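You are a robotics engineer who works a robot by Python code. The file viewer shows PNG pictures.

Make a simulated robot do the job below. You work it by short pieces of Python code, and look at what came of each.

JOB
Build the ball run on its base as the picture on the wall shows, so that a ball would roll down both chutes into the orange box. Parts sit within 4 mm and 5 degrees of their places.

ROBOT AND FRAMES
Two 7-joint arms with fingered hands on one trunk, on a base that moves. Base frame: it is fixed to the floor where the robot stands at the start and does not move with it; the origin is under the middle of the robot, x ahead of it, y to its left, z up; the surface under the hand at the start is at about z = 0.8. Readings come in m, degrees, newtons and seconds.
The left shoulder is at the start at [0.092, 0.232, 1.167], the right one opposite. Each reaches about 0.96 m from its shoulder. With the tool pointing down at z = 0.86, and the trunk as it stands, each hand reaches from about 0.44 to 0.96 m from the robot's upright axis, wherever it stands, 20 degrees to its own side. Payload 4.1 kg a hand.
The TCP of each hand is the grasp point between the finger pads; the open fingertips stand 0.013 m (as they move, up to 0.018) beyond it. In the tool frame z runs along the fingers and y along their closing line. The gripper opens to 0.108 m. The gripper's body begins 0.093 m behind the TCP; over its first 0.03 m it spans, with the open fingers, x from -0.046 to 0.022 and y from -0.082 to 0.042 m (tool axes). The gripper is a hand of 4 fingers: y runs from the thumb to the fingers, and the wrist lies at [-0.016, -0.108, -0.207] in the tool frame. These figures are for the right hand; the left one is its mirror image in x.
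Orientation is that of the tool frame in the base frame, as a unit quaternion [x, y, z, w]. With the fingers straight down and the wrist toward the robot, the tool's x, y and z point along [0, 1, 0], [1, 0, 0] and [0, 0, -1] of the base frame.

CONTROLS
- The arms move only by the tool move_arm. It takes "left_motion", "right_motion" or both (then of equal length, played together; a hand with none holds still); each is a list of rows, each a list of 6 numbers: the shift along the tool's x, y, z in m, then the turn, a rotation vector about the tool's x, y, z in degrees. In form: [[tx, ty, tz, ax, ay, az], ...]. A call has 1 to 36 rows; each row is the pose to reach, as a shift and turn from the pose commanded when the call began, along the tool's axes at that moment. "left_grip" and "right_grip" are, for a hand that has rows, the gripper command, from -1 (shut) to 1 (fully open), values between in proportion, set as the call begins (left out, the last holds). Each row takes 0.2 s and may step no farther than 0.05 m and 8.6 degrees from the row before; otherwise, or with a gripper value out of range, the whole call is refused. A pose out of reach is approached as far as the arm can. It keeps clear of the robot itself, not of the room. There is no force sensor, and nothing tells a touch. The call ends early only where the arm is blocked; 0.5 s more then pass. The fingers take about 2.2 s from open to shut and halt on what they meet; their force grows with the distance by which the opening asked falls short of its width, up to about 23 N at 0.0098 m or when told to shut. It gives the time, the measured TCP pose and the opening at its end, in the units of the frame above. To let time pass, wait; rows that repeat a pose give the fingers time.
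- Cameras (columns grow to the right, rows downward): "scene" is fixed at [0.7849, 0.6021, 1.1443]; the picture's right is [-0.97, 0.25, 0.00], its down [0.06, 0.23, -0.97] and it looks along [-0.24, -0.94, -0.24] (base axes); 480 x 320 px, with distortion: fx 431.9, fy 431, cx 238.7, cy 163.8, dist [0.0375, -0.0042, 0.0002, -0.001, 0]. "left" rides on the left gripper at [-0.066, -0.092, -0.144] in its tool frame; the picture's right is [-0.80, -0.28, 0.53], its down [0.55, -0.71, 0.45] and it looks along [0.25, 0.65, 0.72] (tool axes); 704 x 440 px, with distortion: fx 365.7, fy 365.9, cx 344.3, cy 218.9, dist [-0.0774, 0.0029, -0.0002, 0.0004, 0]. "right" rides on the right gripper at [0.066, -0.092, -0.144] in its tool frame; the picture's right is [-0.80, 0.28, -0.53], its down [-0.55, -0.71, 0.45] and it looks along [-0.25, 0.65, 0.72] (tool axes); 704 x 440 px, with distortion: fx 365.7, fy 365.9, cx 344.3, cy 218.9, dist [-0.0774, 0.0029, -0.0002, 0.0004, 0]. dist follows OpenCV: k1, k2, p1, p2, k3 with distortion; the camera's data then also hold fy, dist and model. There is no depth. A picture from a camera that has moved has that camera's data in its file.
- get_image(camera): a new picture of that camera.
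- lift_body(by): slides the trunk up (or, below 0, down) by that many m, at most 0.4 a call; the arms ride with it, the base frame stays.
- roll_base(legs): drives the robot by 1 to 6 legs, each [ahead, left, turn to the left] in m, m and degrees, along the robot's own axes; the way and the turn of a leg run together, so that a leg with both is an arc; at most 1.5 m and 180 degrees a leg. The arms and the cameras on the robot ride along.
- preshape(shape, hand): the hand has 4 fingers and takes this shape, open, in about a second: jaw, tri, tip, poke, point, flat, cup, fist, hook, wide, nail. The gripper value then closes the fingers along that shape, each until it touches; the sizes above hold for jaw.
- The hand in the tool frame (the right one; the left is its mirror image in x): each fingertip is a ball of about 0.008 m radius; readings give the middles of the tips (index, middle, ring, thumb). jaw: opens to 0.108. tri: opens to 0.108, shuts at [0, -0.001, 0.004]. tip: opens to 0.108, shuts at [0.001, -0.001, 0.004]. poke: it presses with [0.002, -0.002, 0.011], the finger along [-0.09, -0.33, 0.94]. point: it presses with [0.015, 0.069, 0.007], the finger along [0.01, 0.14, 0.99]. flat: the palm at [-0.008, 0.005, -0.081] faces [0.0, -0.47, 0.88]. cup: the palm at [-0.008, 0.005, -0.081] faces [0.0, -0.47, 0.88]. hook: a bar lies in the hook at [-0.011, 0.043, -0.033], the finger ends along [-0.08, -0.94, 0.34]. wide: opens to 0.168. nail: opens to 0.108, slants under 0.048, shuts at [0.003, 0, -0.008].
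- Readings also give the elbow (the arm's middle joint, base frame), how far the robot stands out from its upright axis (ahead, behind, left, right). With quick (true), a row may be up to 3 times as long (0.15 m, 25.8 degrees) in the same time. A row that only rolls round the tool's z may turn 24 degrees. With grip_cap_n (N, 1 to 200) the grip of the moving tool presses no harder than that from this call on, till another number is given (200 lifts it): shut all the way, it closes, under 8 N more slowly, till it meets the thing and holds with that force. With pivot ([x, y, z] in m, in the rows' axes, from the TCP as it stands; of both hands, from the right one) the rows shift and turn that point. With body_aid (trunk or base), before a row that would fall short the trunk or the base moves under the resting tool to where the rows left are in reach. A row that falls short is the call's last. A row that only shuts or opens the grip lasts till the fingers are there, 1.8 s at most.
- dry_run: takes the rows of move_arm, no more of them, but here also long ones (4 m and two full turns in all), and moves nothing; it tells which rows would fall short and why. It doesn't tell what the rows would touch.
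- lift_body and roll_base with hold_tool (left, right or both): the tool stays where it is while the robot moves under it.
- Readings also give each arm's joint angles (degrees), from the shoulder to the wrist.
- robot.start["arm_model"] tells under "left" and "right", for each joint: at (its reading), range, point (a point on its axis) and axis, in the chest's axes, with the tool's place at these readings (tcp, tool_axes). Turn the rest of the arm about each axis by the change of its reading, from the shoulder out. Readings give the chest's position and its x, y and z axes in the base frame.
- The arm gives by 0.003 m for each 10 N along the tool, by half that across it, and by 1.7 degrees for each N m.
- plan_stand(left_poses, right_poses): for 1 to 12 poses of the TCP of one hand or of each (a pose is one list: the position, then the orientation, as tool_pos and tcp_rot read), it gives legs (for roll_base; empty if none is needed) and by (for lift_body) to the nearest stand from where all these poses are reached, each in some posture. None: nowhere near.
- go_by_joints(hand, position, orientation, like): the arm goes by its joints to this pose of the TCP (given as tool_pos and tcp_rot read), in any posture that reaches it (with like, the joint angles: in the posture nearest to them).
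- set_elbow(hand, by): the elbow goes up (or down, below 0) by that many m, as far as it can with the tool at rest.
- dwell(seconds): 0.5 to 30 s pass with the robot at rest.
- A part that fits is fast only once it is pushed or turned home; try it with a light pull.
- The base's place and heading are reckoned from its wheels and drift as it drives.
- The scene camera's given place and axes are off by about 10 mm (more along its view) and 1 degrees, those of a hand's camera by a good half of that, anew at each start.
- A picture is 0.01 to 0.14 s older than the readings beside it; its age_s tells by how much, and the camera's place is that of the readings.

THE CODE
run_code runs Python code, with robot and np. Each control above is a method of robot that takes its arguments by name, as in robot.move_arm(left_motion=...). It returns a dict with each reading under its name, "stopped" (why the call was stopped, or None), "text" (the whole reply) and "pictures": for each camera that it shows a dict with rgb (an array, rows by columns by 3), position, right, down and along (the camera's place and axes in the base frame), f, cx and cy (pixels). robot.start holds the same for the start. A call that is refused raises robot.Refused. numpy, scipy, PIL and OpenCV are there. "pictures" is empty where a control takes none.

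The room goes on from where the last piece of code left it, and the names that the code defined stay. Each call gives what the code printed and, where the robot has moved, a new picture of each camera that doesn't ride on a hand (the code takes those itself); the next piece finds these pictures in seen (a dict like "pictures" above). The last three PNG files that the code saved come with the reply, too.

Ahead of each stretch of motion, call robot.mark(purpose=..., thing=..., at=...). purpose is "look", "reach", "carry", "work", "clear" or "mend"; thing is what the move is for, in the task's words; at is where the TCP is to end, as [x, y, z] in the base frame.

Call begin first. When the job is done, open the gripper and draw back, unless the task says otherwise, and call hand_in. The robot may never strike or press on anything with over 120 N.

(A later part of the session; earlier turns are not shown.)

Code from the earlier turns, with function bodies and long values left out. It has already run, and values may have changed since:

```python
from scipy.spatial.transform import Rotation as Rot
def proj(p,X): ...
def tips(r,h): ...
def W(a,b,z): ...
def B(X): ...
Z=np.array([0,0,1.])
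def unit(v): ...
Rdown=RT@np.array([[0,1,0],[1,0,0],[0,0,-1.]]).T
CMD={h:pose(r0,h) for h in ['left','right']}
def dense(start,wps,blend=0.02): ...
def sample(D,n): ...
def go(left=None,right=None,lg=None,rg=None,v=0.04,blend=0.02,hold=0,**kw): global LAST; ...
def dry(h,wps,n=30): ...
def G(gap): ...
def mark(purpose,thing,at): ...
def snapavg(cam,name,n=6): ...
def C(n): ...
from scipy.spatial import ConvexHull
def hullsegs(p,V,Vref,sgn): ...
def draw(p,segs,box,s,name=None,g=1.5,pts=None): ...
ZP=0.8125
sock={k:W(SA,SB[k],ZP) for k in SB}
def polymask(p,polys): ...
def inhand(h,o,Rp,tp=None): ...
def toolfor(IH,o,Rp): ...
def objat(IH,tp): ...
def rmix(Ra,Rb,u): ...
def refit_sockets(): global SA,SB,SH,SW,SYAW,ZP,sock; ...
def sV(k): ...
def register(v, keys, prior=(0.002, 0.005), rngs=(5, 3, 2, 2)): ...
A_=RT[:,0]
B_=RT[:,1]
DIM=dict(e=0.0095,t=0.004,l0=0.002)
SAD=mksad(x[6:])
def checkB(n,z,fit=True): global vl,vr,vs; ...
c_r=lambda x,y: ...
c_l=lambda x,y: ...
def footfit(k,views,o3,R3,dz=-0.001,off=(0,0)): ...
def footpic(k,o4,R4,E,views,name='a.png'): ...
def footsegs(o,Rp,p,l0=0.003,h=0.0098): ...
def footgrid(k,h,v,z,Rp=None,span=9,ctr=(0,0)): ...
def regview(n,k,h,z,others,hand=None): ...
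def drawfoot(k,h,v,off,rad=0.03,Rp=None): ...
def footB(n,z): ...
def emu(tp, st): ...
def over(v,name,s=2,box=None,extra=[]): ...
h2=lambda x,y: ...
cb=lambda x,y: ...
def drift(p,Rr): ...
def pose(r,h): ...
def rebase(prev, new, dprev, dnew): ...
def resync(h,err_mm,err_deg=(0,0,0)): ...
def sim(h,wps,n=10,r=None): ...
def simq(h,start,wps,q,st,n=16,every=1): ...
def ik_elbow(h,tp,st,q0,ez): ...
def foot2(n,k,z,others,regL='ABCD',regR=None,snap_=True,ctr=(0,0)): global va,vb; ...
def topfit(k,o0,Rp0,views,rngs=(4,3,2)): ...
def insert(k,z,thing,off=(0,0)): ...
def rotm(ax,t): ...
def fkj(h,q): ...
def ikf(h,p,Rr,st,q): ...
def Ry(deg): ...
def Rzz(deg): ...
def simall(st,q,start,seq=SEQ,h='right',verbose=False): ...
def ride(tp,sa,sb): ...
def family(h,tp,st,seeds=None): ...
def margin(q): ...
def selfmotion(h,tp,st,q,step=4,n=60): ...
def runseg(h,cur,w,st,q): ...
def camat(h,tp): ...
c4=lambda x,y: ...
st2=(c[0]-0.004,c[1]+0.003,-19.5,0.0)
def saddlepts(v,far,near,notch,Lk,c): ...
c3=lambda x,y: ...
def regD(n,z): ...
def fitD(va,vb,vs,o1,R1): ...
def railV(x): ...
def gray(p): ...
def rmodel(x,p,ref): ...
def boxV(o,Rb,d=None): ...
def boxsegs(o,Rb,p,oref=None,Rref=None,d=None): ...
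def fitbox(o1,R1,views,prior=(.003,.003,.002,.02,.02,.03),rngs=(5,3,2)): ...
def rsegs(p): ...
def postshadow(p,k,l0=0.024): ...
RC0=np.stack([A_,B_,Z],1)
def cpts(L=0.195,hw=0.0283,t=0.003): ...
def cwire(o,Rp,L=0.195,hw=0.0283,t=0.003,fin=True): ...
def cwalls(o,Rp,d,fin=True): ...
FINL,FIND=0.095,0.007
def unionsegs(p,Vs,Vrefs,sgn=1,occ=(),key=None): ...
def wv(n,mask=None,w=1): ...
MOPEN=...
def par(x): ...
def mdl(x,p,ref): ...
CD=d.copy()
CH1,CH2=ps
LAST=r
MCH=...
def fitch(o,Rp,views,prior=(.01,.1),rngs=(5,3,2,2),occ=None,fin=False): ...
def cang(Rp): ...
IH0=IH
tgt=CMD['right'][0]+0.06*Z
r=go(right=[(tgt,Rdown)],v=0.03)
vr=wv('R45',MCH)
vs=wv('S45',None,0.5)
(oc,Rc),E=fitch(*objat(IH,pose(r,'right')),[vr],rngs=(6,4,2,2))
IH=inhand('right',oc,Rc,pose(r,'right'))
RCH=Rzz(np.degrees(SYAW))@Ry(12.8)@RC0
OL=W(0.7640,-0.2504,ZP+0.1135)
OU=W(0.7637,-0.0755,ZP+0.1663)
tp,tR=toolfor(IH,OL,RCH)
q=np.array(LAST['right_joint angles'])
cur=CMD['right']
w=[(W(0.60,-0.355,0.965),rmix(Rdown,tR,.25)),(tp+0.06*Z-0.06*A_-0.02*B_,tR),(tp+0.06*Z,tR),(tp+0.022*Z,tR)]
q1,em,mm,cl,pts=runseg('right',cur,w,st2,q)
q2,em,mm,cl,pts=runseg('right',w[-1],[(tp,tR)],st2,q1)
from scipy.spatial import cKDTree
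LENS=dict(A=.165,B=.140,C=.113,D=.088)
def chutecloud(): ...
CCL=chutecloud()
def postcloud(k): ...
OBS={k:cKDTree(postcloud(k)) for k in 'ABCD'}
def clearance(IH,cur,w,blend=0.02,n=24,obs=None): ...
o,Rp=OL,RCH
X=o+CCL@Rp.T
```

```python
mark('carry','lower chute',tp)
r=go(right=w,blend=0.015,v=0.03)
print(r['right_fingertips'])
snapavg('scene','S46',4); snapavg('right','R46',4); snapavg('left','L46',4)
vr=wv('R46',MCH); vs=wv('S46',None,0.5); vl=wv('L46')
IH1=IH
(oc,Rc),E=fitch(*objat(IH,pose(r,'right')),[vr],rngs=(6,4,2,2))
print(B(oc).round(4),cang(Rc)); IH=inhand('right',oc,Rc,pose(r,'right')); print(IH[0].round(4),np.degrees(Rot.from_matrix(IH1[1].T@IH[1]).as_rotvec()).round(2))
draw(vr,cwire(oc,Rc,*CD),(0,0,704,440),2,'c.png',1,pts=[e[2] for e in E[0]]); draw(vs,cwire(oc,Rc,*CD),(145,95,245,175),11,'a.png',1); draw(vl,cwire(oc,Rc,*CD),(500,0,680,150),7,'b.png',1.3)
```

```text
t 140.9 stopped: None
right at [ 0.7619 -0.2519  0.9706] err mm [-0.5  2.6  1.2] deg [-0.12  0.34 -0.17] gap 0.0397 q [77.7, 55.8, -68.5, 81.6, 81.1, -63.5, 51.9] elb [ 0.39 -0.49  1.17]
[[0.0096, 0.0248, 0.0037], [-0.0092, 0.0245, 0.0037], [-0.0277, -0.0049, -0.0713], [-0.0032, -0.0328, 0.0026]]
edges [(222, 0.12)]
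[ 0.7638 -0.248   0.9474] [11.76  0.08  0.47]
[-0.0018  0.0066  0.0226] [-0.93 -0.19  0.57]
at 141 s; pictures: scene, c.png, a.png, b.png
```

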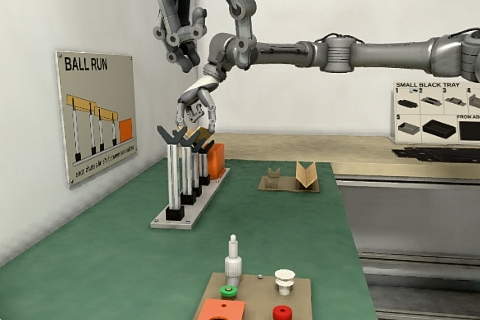

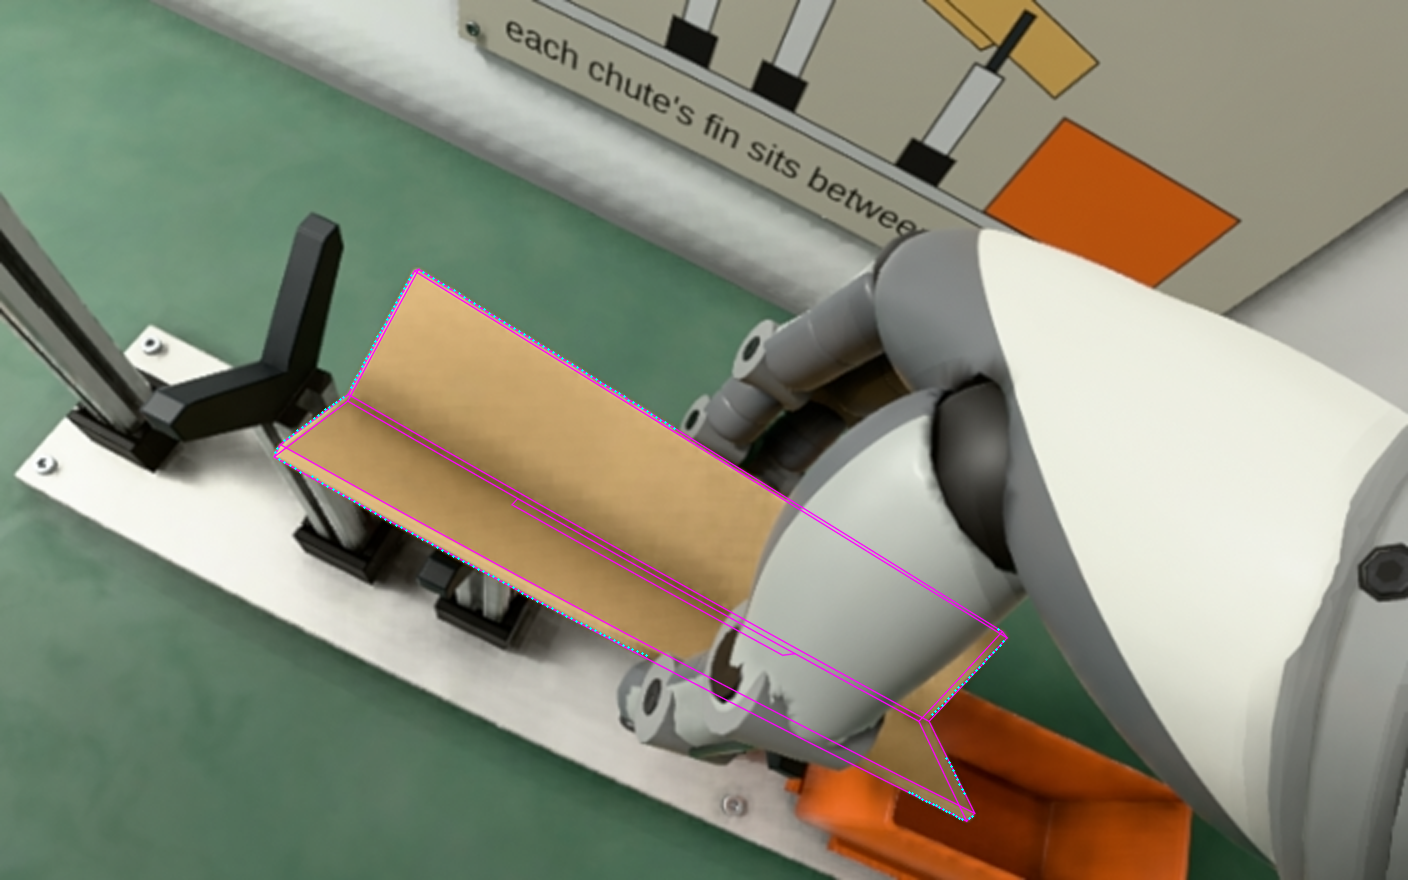

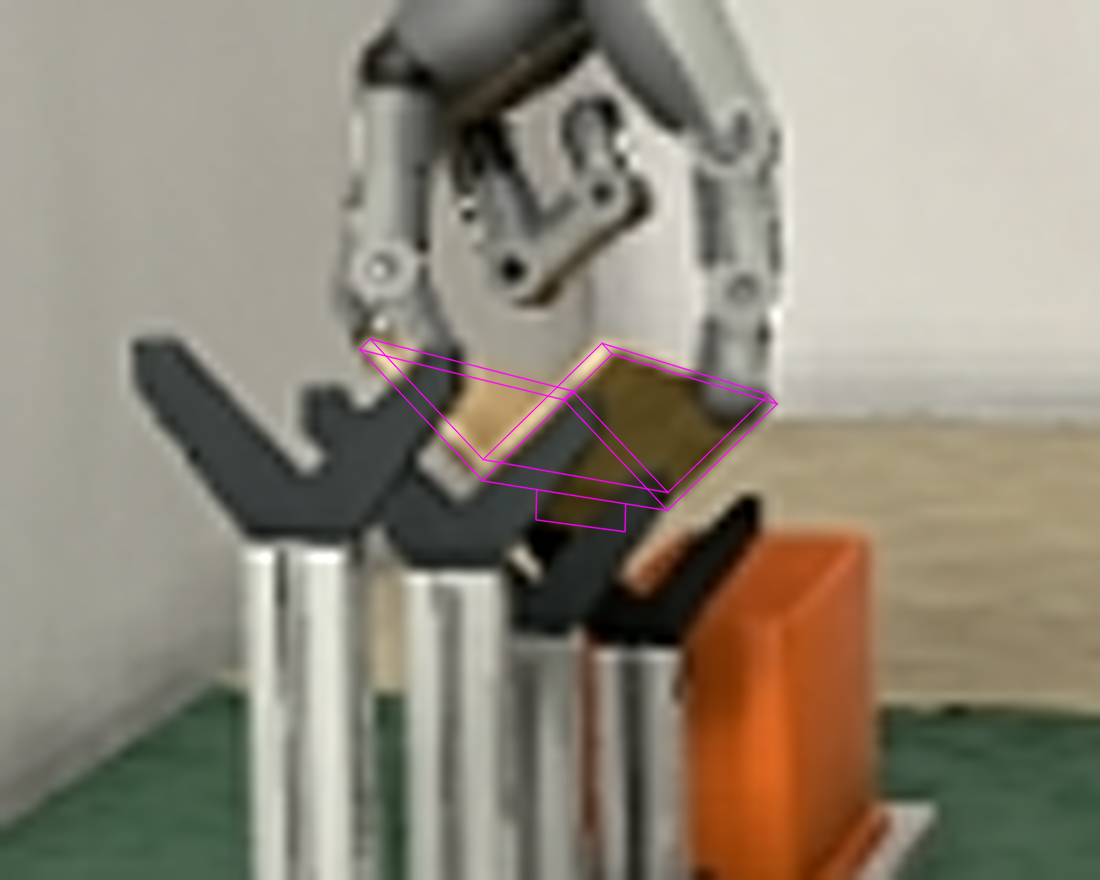

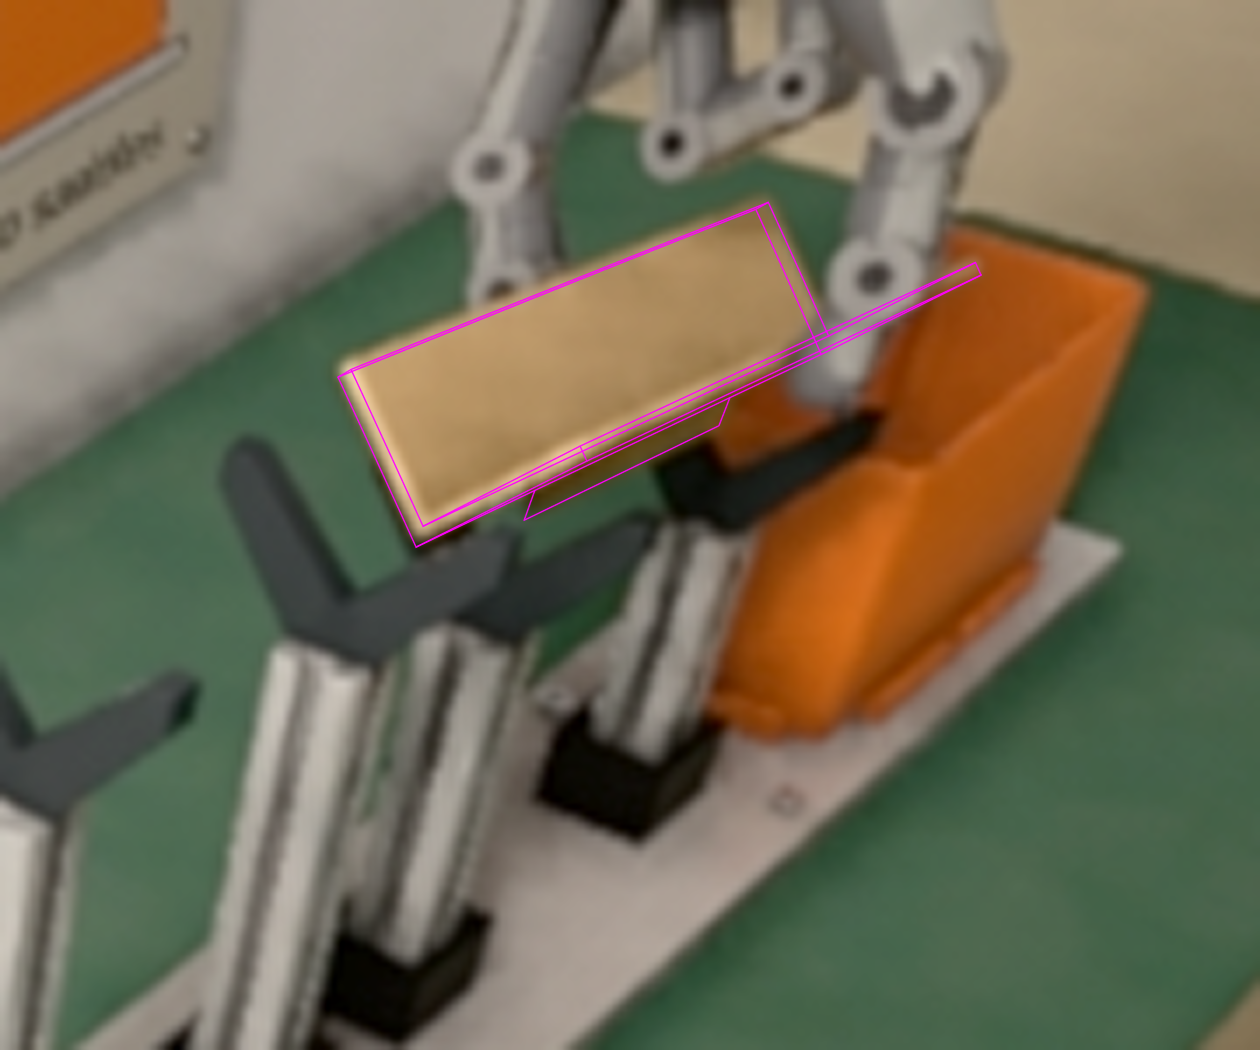

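```python
print(SAD,DIM)
def sadwire(k,d=np.zeros(3)):
    s=sock[k]+d; Rs=Rzz(np.degrees(SYAW))@RC0; out=[]
    Pp=lambda l,w,y:s+Rs@np.array([w,y,LENS[k]+l])
    for y in(-DIM['t'],DIM['t']):
        for i in range(len(SAD)-1): out.append((Pp(*SAD[i],y),Pp(*SAD[i+1],y)))
    for i in range(len(SAD)): out.append((Pp(*SAD[i],-DIM['t']),Pp(*SAD[i],DIM['t'])))
    return out
v=C('R46')
sg=sum([sadwire(k) for k in 'BCD'],[])+sum([hullsegs(v,sV(k),sV(k),1) for k in 'ABC'],[])
draw(v,sg,(0,90,300,340),4,'a.png',1.8)
v=C('L46'); sg=sum([sadwire(k) for k in 'ABCD'],[])+sum([hullsegs(v,sV(k),sV(k),1) for k in 'ABCD'],[])
draw(v,sg,(460,40,660,220),6,'b.png',1.8)
v=C('S46'); sg=sum([sadwire(k) for k in 'ABCD'],[])+sum([hullsegs(v,sV(k),sV(k),1) for k in 'ABCD'],[])
draw(v,sg,(145,115,245,225),9,'c.png',1.3)
```

```text
[(0, np.float64(0.009741991133964737)), (np.float64(0.029757405041416954), np.float64(0.03147519771016176)), (np.float64(0.038037783111046934), np.float64(0.03147519771016176)), (np.float64(0.038037783111046934), np.float64(0.025194074289890827)), (np.float64(0.012017037383735829), 0), (np.float64(0.038037783111046934), np.float64(-0.025194074289890827)), (np.float64(0.038037783111046934), np.float64(-0.03147519771016176)), (np.float64(0.029757405041416954), np.float64(-0.03147519771016176)), (0, np.float64(-0.009741991133964737))] {'e': np.float64(0.009181763931153933), 't': np.float64(0.0039234282459458805), 'l0': np.float64(0.0034636939195903213)}
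at 141 s; pictures: a.png, b.png, c.png
```

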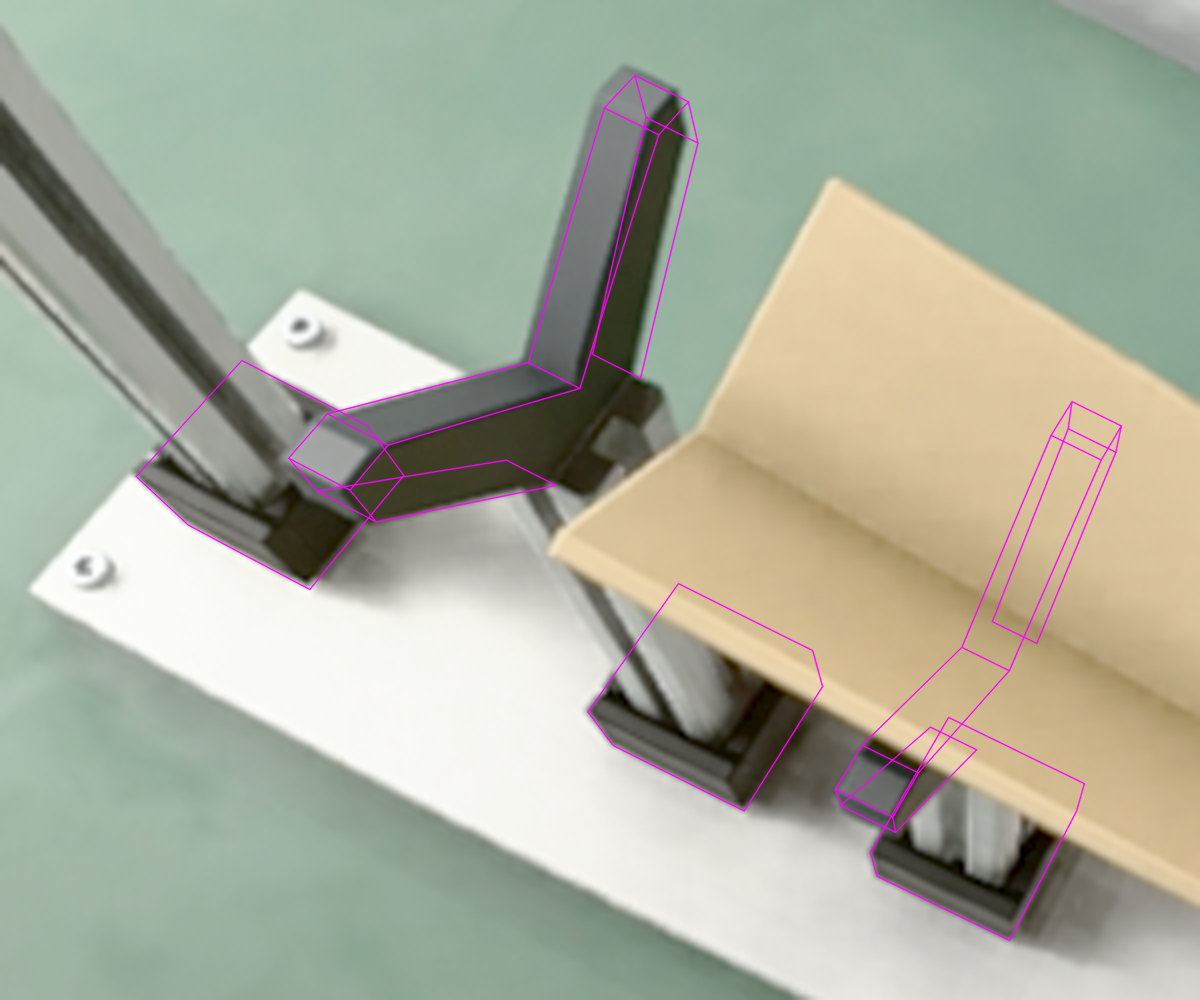

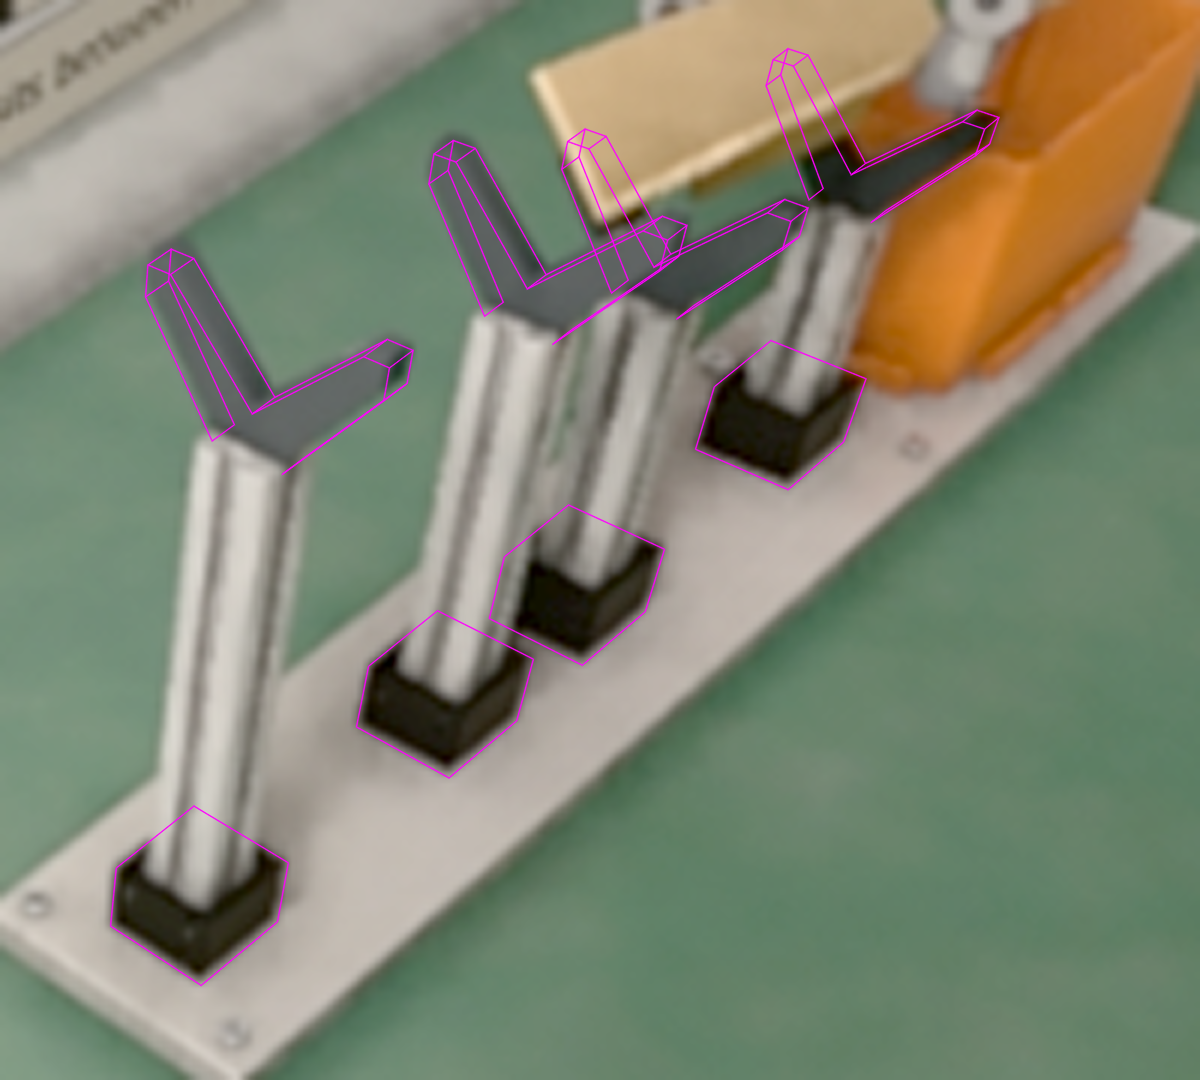

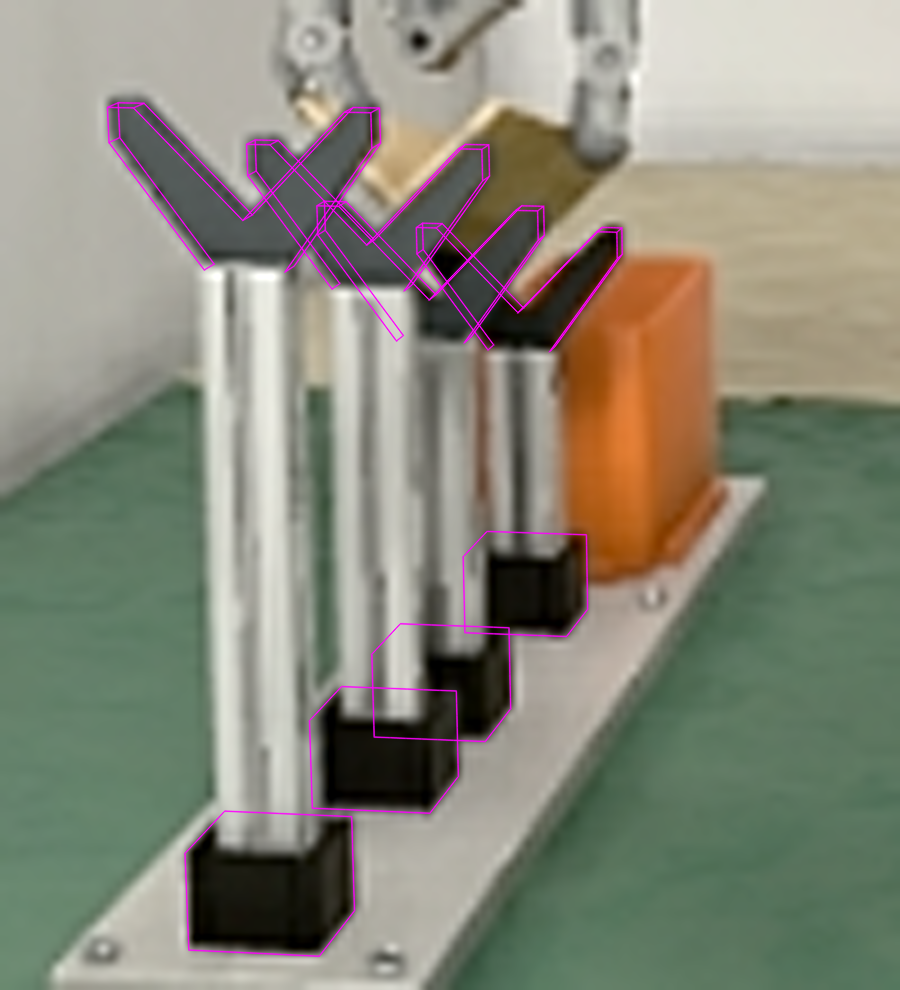

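```python
tp,tR=toolfor(IH,OL,RCH)
off=-0.0015*B_+0.0005*A_
mark('carry','lower chute',tp)
r=go(right=[(tp+off+0.011*Z,tR),(tp+off+0.0005*Z,tR)],blend=0.003,v=0.008)
print(r['right_fingertips'])
snapavg('scene','S47',4); snapavg('right','R47',4); snapavg('left','L47',4)
vr=wv('R47',MCH); vs=wv('S47',None,0.5); vl=wv('L47')
IH1=IH
(oc,Rc),E=fitch(*objat(IH,pose(r,'right')),[vr],rngs=(6,4,2,2))
print(B(oc).round(4),cang(Rc),(B(oc-OL)*1e3).round(1)); IH=inhand('right',oc,Rc,pose(r,'right')); print(IH[0].round(4),np.degrees(Rot.from_matrix(IH1[1].T@IH[1]).as_rotvec()).round(2))
draw(vr,cwire(oc,Rc,*CD),(0,0,704,440),2,'c.png',1,pts=[e[2] for e in E[0]]); draw(vs,[],(145,95,245,175),11,'a.png',1.3); draw(vl,[],(500,0,680,150),7,'b.png',1.5)
```

```text
t 142.6 stopped: None
right at [ 0.7637 -0.2552  0.9479] err mm [ 1.2  1.1 -0.7] deg [ 0.13  0.27 -0.28] gap 0.0397 q [76.1, 55.7, -69.6, 81.2, 81.1, -60.7, 52.1] elb [ 0.39 -0.49  1.16]
[[0.0096, 0.0248, 0.0037], [-0.0092, 0.0245, 0.0037], [-0.0277, -0.0049, -0.0713], [-0.003, -0.0343, 0.0031]]
edges [(225, 0.12)]
[ 0.7638 -0.2496  0.9259] [12.7   0.33 -0.07] [-0.2  0.8  1. ]
[-0.0003  0.0046  0.0222] [-0.23  0.09  0.1 ]
at 143 s; pictures: scene, c.png, a.png, b.png
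```

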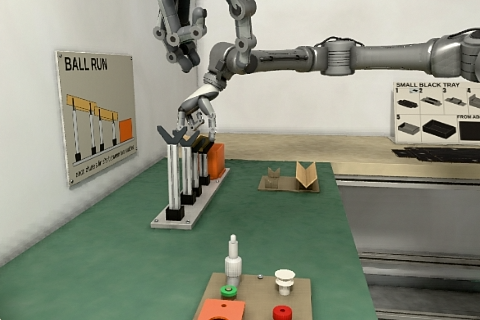

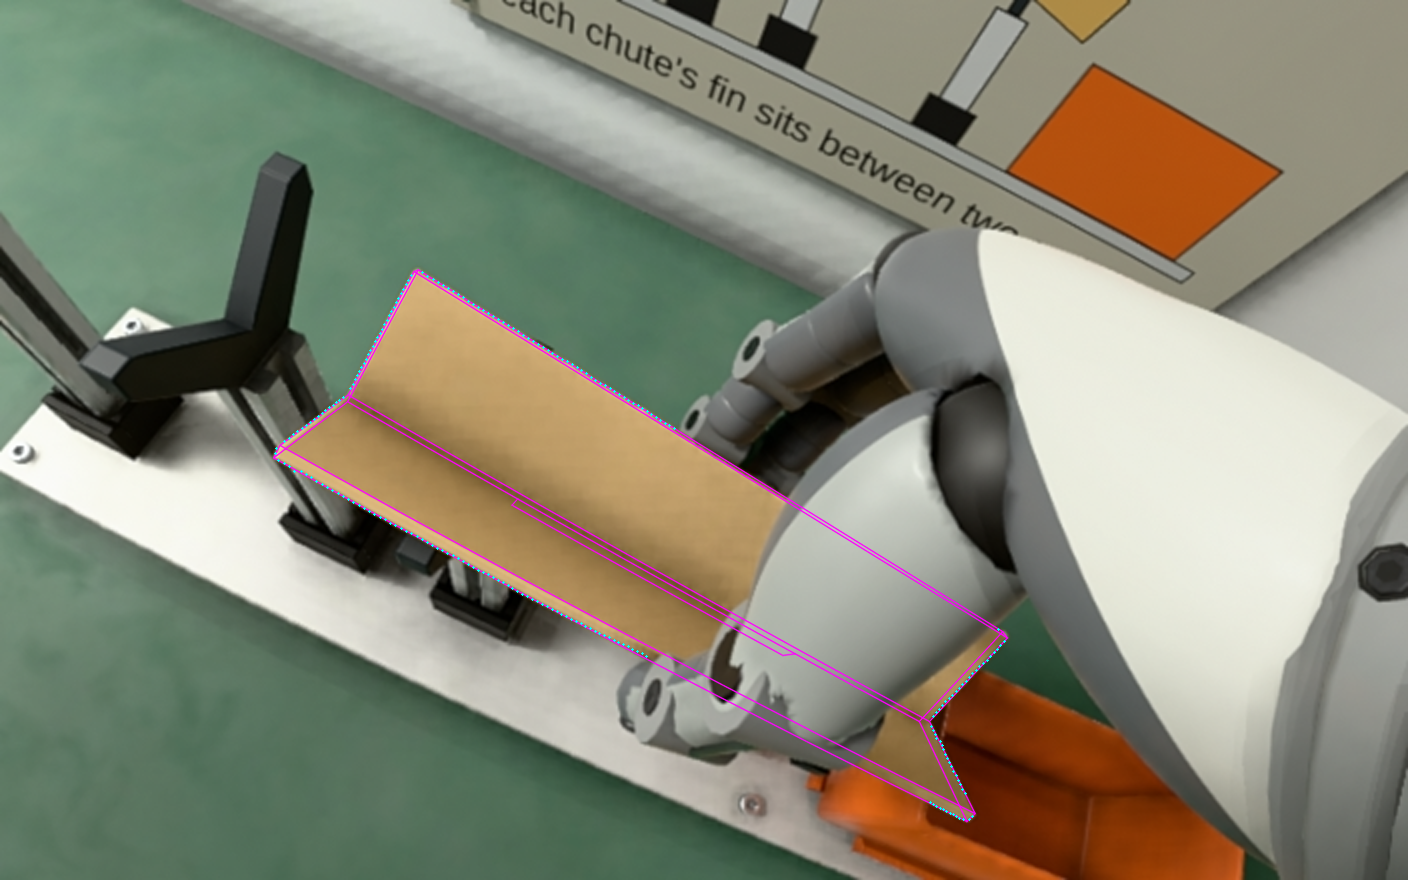

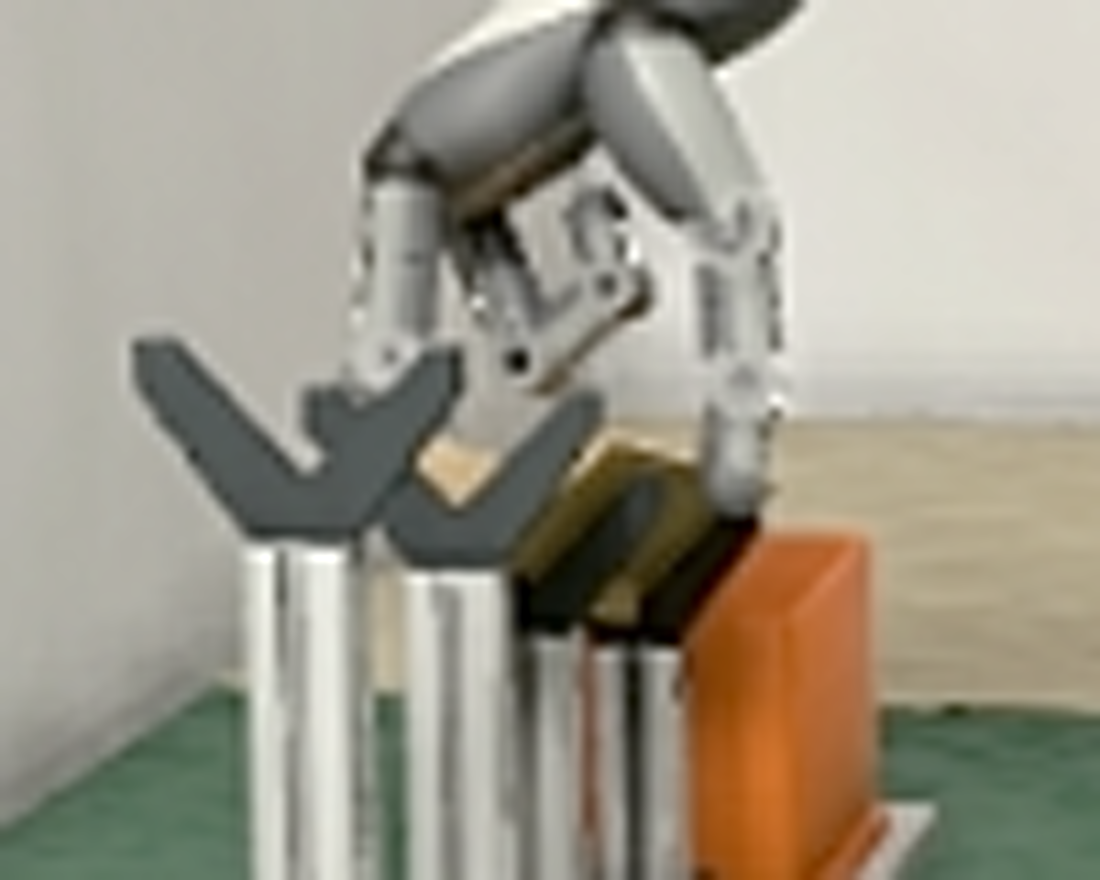

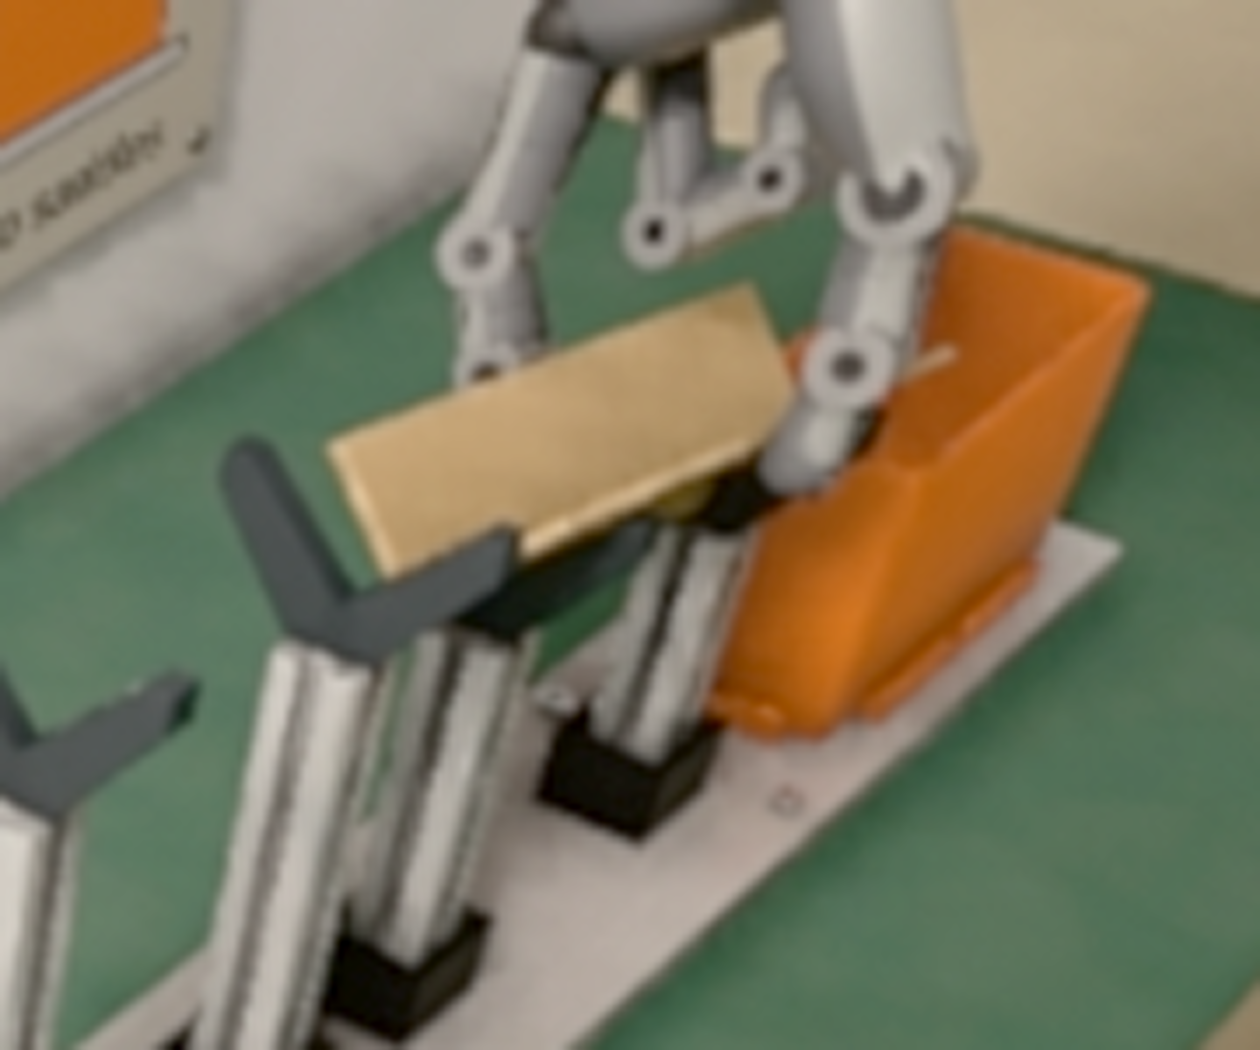

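```python
IHs=(np.array([-0.0012,0.0055,0.0222]),IH[1])
print(B(tR.T).round(3))
Rtilt=Rot.from_rotvec(B_*np.radians(10.5)).as_matrix()@Rdown
tips_=np.array(LAST['right_fingertips'])
g2=CH2[0]-Rtilt@IHs[0]; print(B(g2).round(4))
p0,Ra=CMD['right']; q=np.array(LAST['right_joint angles'])
up=unit(Z-Ra[:,2])
for zz in(0.90,):
    wa=[(p0+0.05*up,Ra),(W(0.66,-0.30,0.99),rmix(Ra,Rtilt,.5)),(g2+0.075*Z+0.015*A_,Rtilt),(g2+0.045*Z+0.005*A_,Rtilt)]
    cur=CMD['right']; qq=q
    for tp_ in sample(dense(cur,wa+[(g2,Rtilt)]),16):
        qq,e,pts=ikf('right',tp_[0],tp_[1],st2,qq); print(B(tp_[0]).round(3),qq.round(),round(e,4),round(margin(qq)),B(pts[3]).round(2))
tu,tRu=toolfor(IHs,OU,RCH); print(B(tu))
wb=[(g2+0.05*Z+0.005*A_,Rtilt),(W(0.56,-0.30,0.99),rmix(Rtilt,tRu,.3)),(tu+0.06*Z-0.07*A_-0.03*B_,tRu),(tu+0.06*Z,tRu),(tu,tRu)]
for tp_ in sample(dense((g2,Rtilt),wb),16):
    qq,e,pts=ikf('right',tp_[0],tp_[1],st2,qq); print(B(tp_[0]).round(3),qq.round(),round(e,4),round(margin(qq)),B(pts[3]).round(2))
dry('right',wa+[(g2,Rtilt)]+wb,36)
```

```text
[[ 0.033  0.965  0.26 ]
 [ 0.98   0.019 -0.196]
 [-0.194  0.261 -0.946]]
[ 0.4739 -0.3731  0.8415]
[ 0.763 -0.257  0.955] [ 76.  56. -69.  80.  82. -61.  51.] 0.0 54 [ 0.39 -0.49  1.16]
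[ 0.764 -0.26   0.973] [ 78.  56. -69.  80.  83. -63.  50.] 0.0 52 [ 0.39 -0.49  1.17]
[ 0.755 -0.266  0.993] [ 79.  58. -69.  82.  84. -64.  51.] 0.0 51 [ 0.38 -0.49  1.18]
[ 0.729 -0.276  0.995] [ 78.  62. -69.  90.  82. -65.  54.] 0.0 50 [ 0.37 -0.51  1.19]
[ 0.698 -0.287  0.993] [ 77.  66. -70.  98.  80. -66.  58.] 0.0 46 [ 0.35 -0.54  1.19]
[ 0.668 -0.297  0.989] [ 76.  71. -70. 105.  78. -67.  61.] 0.0 39 [ 0.33 -0.56  1.2 ]
[ 0.64  -0.309  0.981] [ 75.  74. -70. 111.  76. -67.  63.] 0.0 33 [ 0.31 -0.57  1.2 ]
[ 0.612 -0.321  0.969] [ 73.  78. -71. 117.  73. -66.  66.] 0.0 27 [ 0.29 -0.59  1.2 ]
[ 0.584 -0.332  0.957] [ 71.  81. -71. 123.  71. -65.  68.] 0.0 21 [ 0.27 -0.6   1.2 ]
[ 0.556 -0.344  0.945] [ 68.  85. -72. 128.  68. -65.  70.] 0.0 16 [ 0.25 -0.61  1.21]
[ 0.529 -0.356  0.933] [ 66.  88. -73. 132.  64. -64.  71.] 0.0 12 [ 0.23 -0.62  1.21]
[ 0.502 -0.367  0.92 ] [ 63.  92. -74. 136.  60. -63.  73.] 0.0 8 [ 0.21 -0.63  1.21]
[ 0.485 -0.372  0.898] [ 59.  93. -76. 138.  55. -61.  76.] 0.0 6 [ 0.2  -0.64  1.21]
[ 0.477 -0.373  0.867] [ 56.  91. -77. 138.  48. -59.  78.] 0.0 6 [ 0.2  -0.64  1.19]
[ 0.475 -0.373  0.848] [ 53.  90. -78. 138.  45. -58.  80.] 0.0 6 [ 0.2  -0.64  1.18]
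[ 0.474 -0.373  0.842] [ 53.  90. -79. 137.  44. -58.  80.] 0.0001 7 [ 0.2  -0.64  1.18]
[ 0.76263052 -0.08033239  1.00007543]
[ 0.475 -0.373  0.85 ] [ 54.  90. -78. 138.  45. -59.  80.] 0.0001 6 [ 0.2  -0.64  1.18]
[ 0.478 -0.372  0.874] [ 57.  92. -77. 139.  50. -60.  78.] 0.0 5 [ 0.2  -0.64  1.2 ]
[ 0.494 -0.36   0.909] [ 62.  91. -75. 138.  57. -62.  76.] 0.0 6 [ 0.21 -0.63  1.21]
[ 0.517 -0.339  0.937] [ 66.  88. -73. 135.  64. -65.  75.] 0.0 9 [ 0.23 -0.62  1.21]
[ 0.54  -0.318  0.965] [ 71.  85. -71. 132.  69. -68.  74.] 0.0 12 [ 0.25 -0.61  1.21]
[ 0.563 -0.294  0.99 ] [ 75.  81. -70. 127.  73. -70.  73.] 0.0 17 [ 0.28 -0.59  1.22]
[ 0.586 -0.262  1.004] [ 77.  75. -69. 123.  75. -72.  74.] 0.0 21 [ 0.31 -0.57  1.22]
[ 0.61  -0.229  1.016] [ 79.  70. -69. 118.  76. -72.  75.] 0.0 26 [ 0.33 -0.55  1.21]
[ 0.633 -0.196  1.028] [ 82.  65. -68. 113.  77. -73.  75.] 0.0 31 [ 0.36 -0.52  1.21]
[ 0.656 -0.163  1.041] [ 84.  60. -68. 107.  78. -73.  75.] 0.0 37 [ 0.38 -0.49  1.21]
[ 0.68  -0.13   1.053] [ 86.  55. -68. 100.  79. -73.  74.] 0.0 42 [ 0.4  -0.46  1.22]
[ 0.71  -0.104  1.059] [ 88.  49. -68.  91.  79. -72.  71.] 0.0 43 [ 0.42 -0.43  1.22]
[ 0.746 -0.088  1.058] [ 89.  43. -69.  80.  80. -71.  66.] 0.0 44 [ 0.43 -0.39  1.21]
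[ 0.762 -0.081  1.033] [ 88.  40. -70.  76.  79. -69.  64.] 0.0 46 [ 0.44 -0.38  1.2 ]
[ 0.763 -0.08   1.009] [ 86.  40. -71.  76.  77. -67.  65.] 0.0 48 [ 0.44 -0.38  1.19]
[ 0.763 -0.08   1.   ] [ 85.  40. -71.  77.  77. -67.  65.] 0.0001 48 [ 0.44 -0.38  1.18]
every row is in reach
right fingertips at the last pose, as now bent (base frame): [[0.7, -0.368, 0.994], [0.691, -0.385, 0.989], [0.663, -0.414, 1.061], [0.641, -0.359, 1.003]]
at 143 s; pictures: scene
```

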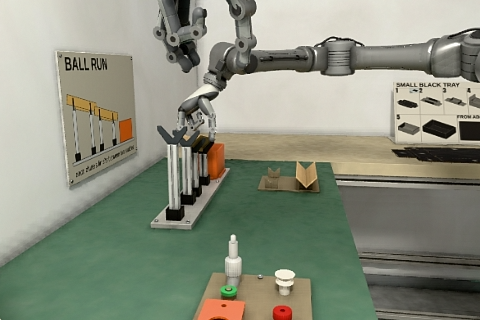

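```python
p0,Ra=CMD['right']
mark('clear','lower chute',p0+0.058*up)
go(right=[(p0-0.001*Z,Ra)],rg=G(0.082),hold=4)
print(LAST['right_fingertips'])
snapavg('scene','S48',4); snapavg('right','R48',4); snapavg('left','L48',4)
vr=wv('R48',MOPEN); vs=wv('S48',None,0.5); vl=wv('L48')
(oc,Rc),E=fitch(oc,Rc,[vr],rngs=(6,4,2,2))
print(B(oc).round(4),cang(Rc),(B(oc-OL)*1e3).round(1))
print('tips in chute',((tips(LAST,'right')-oc)@Rc*1e3).round(1))
draw(vr,cwire(oc,Rc,*CD),(0,0,704,440),2,'c.png',1,pts=[e[2] for e in E[0]]); draw(vl,cwire(oc,Rc,*CD),(500,0,680,150),7,'b.png',1.5)
```

```text
t 145.0 stopped: None
right at [ 0.762  -0.2533  0.9469] err mm [-0.5  2.9 -0.7] deg [ 0.13  0.27 -0.28] gap 0.0845 q [76.0, 55.7, -69.6, 81.4, 81.0, -60.6, 52.3] elb [ 0.39 -0.49  1.16]
[[0.0086, 0.0476, 0.0042], [-0.009, 0.0477, 0.0036], [-0.0268, -0.0075, -0.0609], [-0.0058, -0.0492, 0.0029]]
edges [(214, 0.12)]
[ 0.7644 -0.2486  0.9238] [12.84  0.3  -0.08] [ 0.4  1.8 -1.1]
tips in chute [[ 43.7   8.   10.5]
 [ 43.2  -9.6  10.3]
 [  0.9 -28.9  83.6]
 [-51.5  -3.7  30. ]]
at 145 s; pictures: scene, c.png, b.png
```

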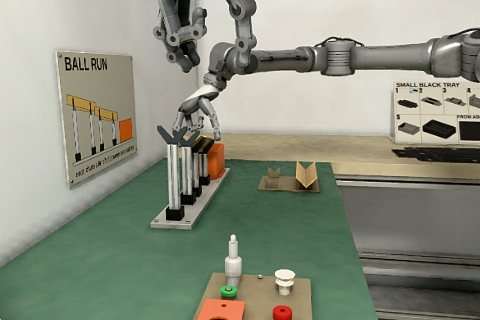

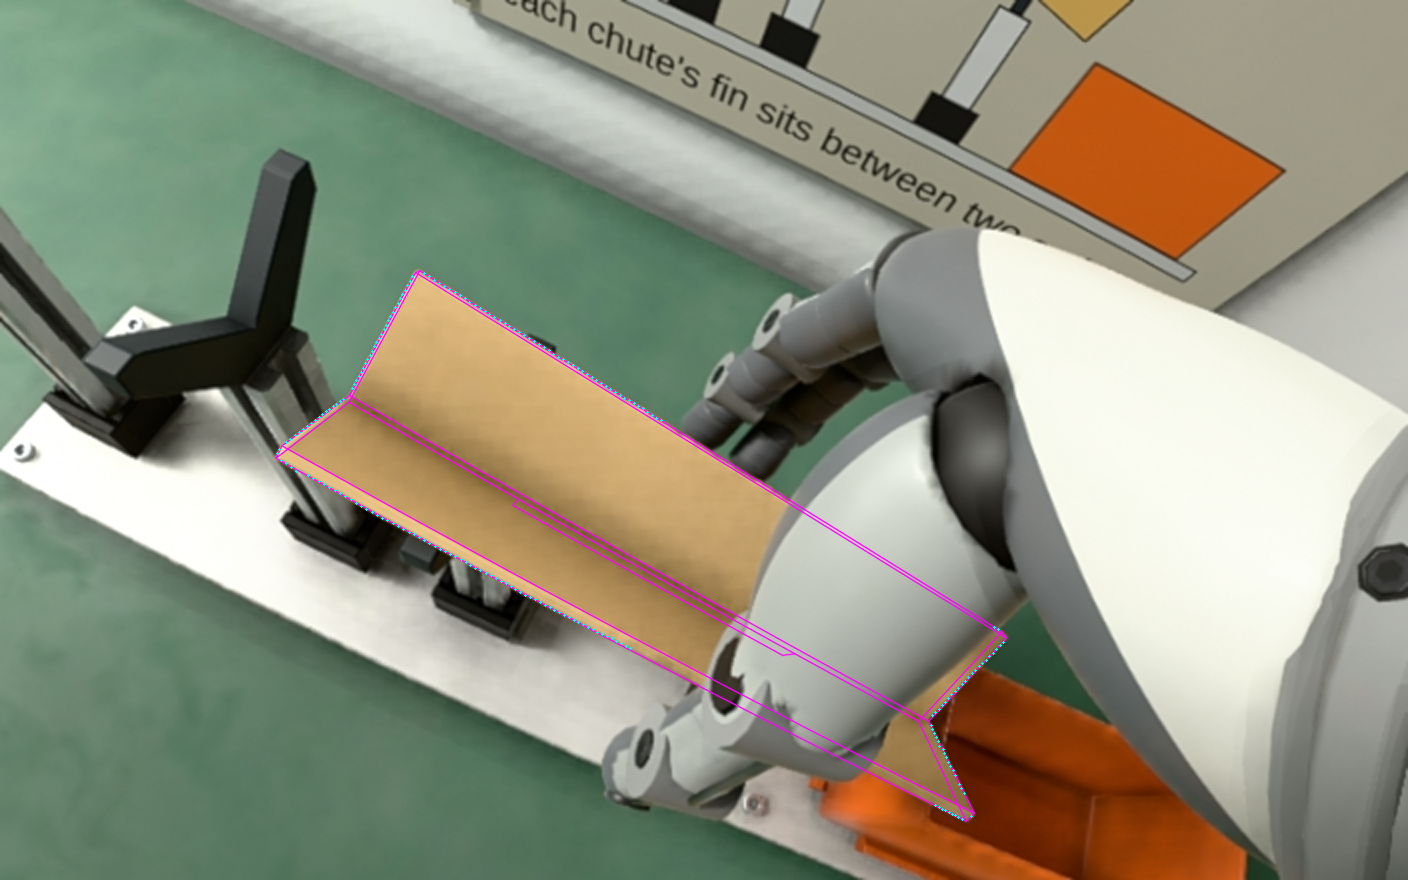

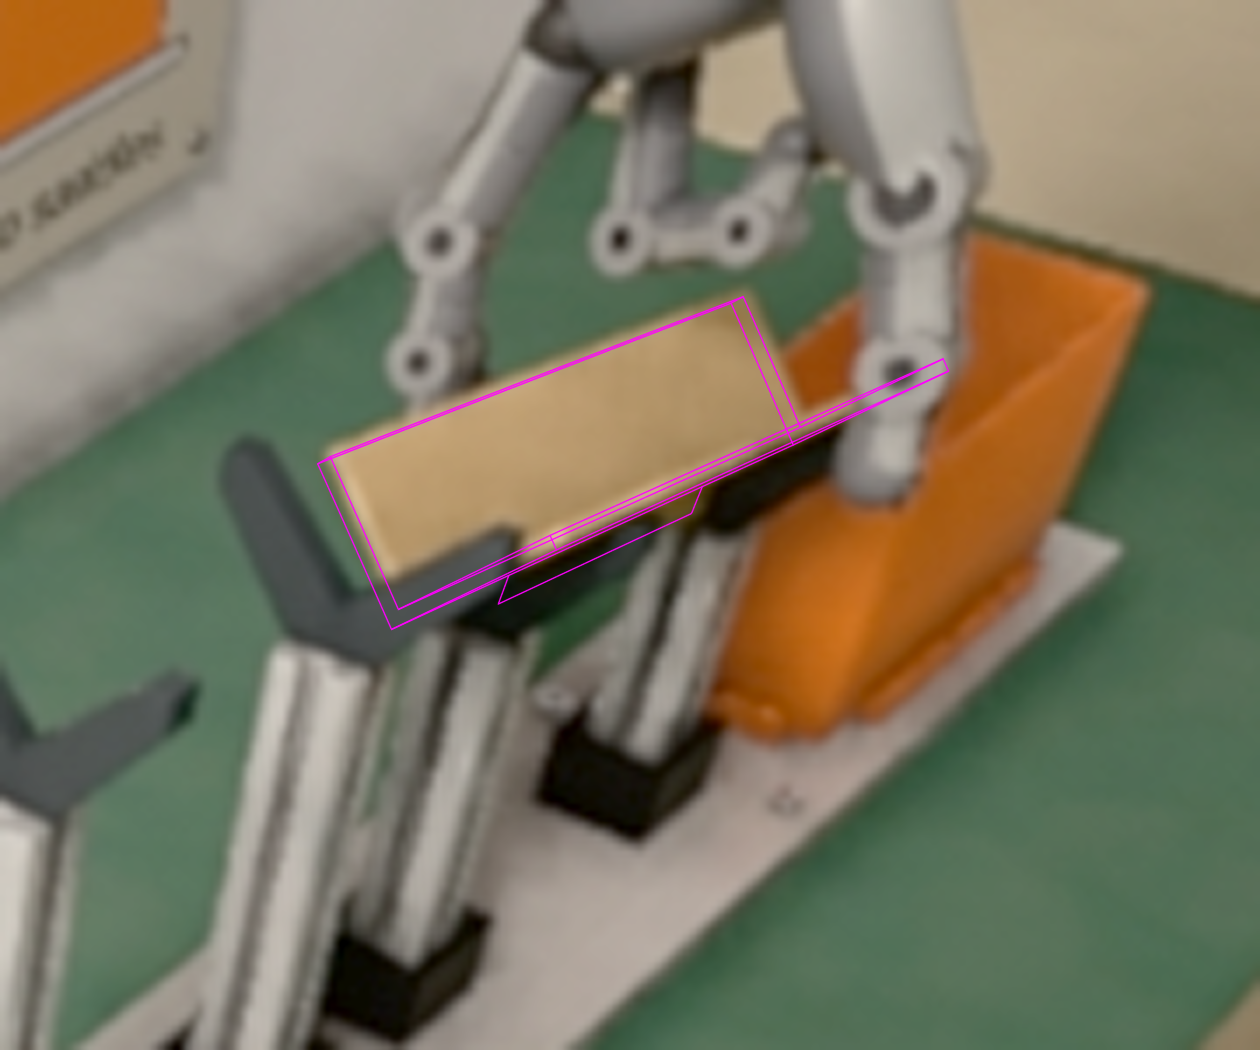

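```python
def hullpoly(v,V,grow=3):
    uv=proj(v,V); uv=uv[ConvexHull(uv).vertices]; c=uv.mean(0); return uv+grow*(uv-c)/np.linalg.norm(uv-c,axis=1)[:,None]
def sadV(k): return np.array([s[0] for s in sadwire(k)])
def regview(n,keys,chutes,hand=MOPEN):
    v=C(n); polys=[postshadow(v,k) for k in keys]+[hullpoly(v,np.vstack(cwalls(*c,CD)),4) for c in chutes]+[hullpoly(v,sadV(k)) for k in keys]+(hand or [])
    v['mask']=polymask(v,polys)
    q=register(v,keys,prior=(.0015,.003),rngs=(3,2,2)); q.pop('mask'); return q
for n in ['R46','R47','R48']:
    oo=(oc+(0.022*Z if n=='R46' else 0),Rc)
    v=regview(n,'ABC',[oo]); vr=wv(v,MOPEN)
    (o_,R_),E=fitch(*oo,[vr],rngs=(4,2,2)); print(n,B(o_).round(4),cang(R_),(B(o_-OL)*1e3).round(1))
sg=sum([sadwire(k) for k in 'BCD'],[])+sum([hullsegs(v,sV(k),sV(k),1) for k in 'ABC'],[])+cwire(o_,R_,*CD)
draw(v,sg,(0,60,330,340),4,'a.png',1.8)
LOW=(o_,R_)
```

```text
edges [(77, 0.13)]
register [-0.1  0.2 -0.1] [ 0.02  0.01 -0.02]
edges [(217, 0.12)]
R46 [ 0.7639 -0.2483  0.9475] [11.79  0.15  0.51] [-0.1  2.1 22.6]
edges [(84, 0.19)]
register [-0.4  0.7  0.2] [ 0.06  0.02 -0.02]
edges [(220, 0.13)]
R47 [ 0.7642 -0.2505  0.9258] [12.69  0.38 -0.03] [ 0.2 -0.1  0.9]
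edges [(77, 0.18)]
register [0.3 0.7 0.2] [ 0.06 -0.02 -0.04]
edges [(214, 0.12)]
R48 [ 0.7641 -0.2495  0.9236] [12.77  0.32 -0.04] [ 0.1  0.9 -1.3]
at 145 s; pictures: a.png
```

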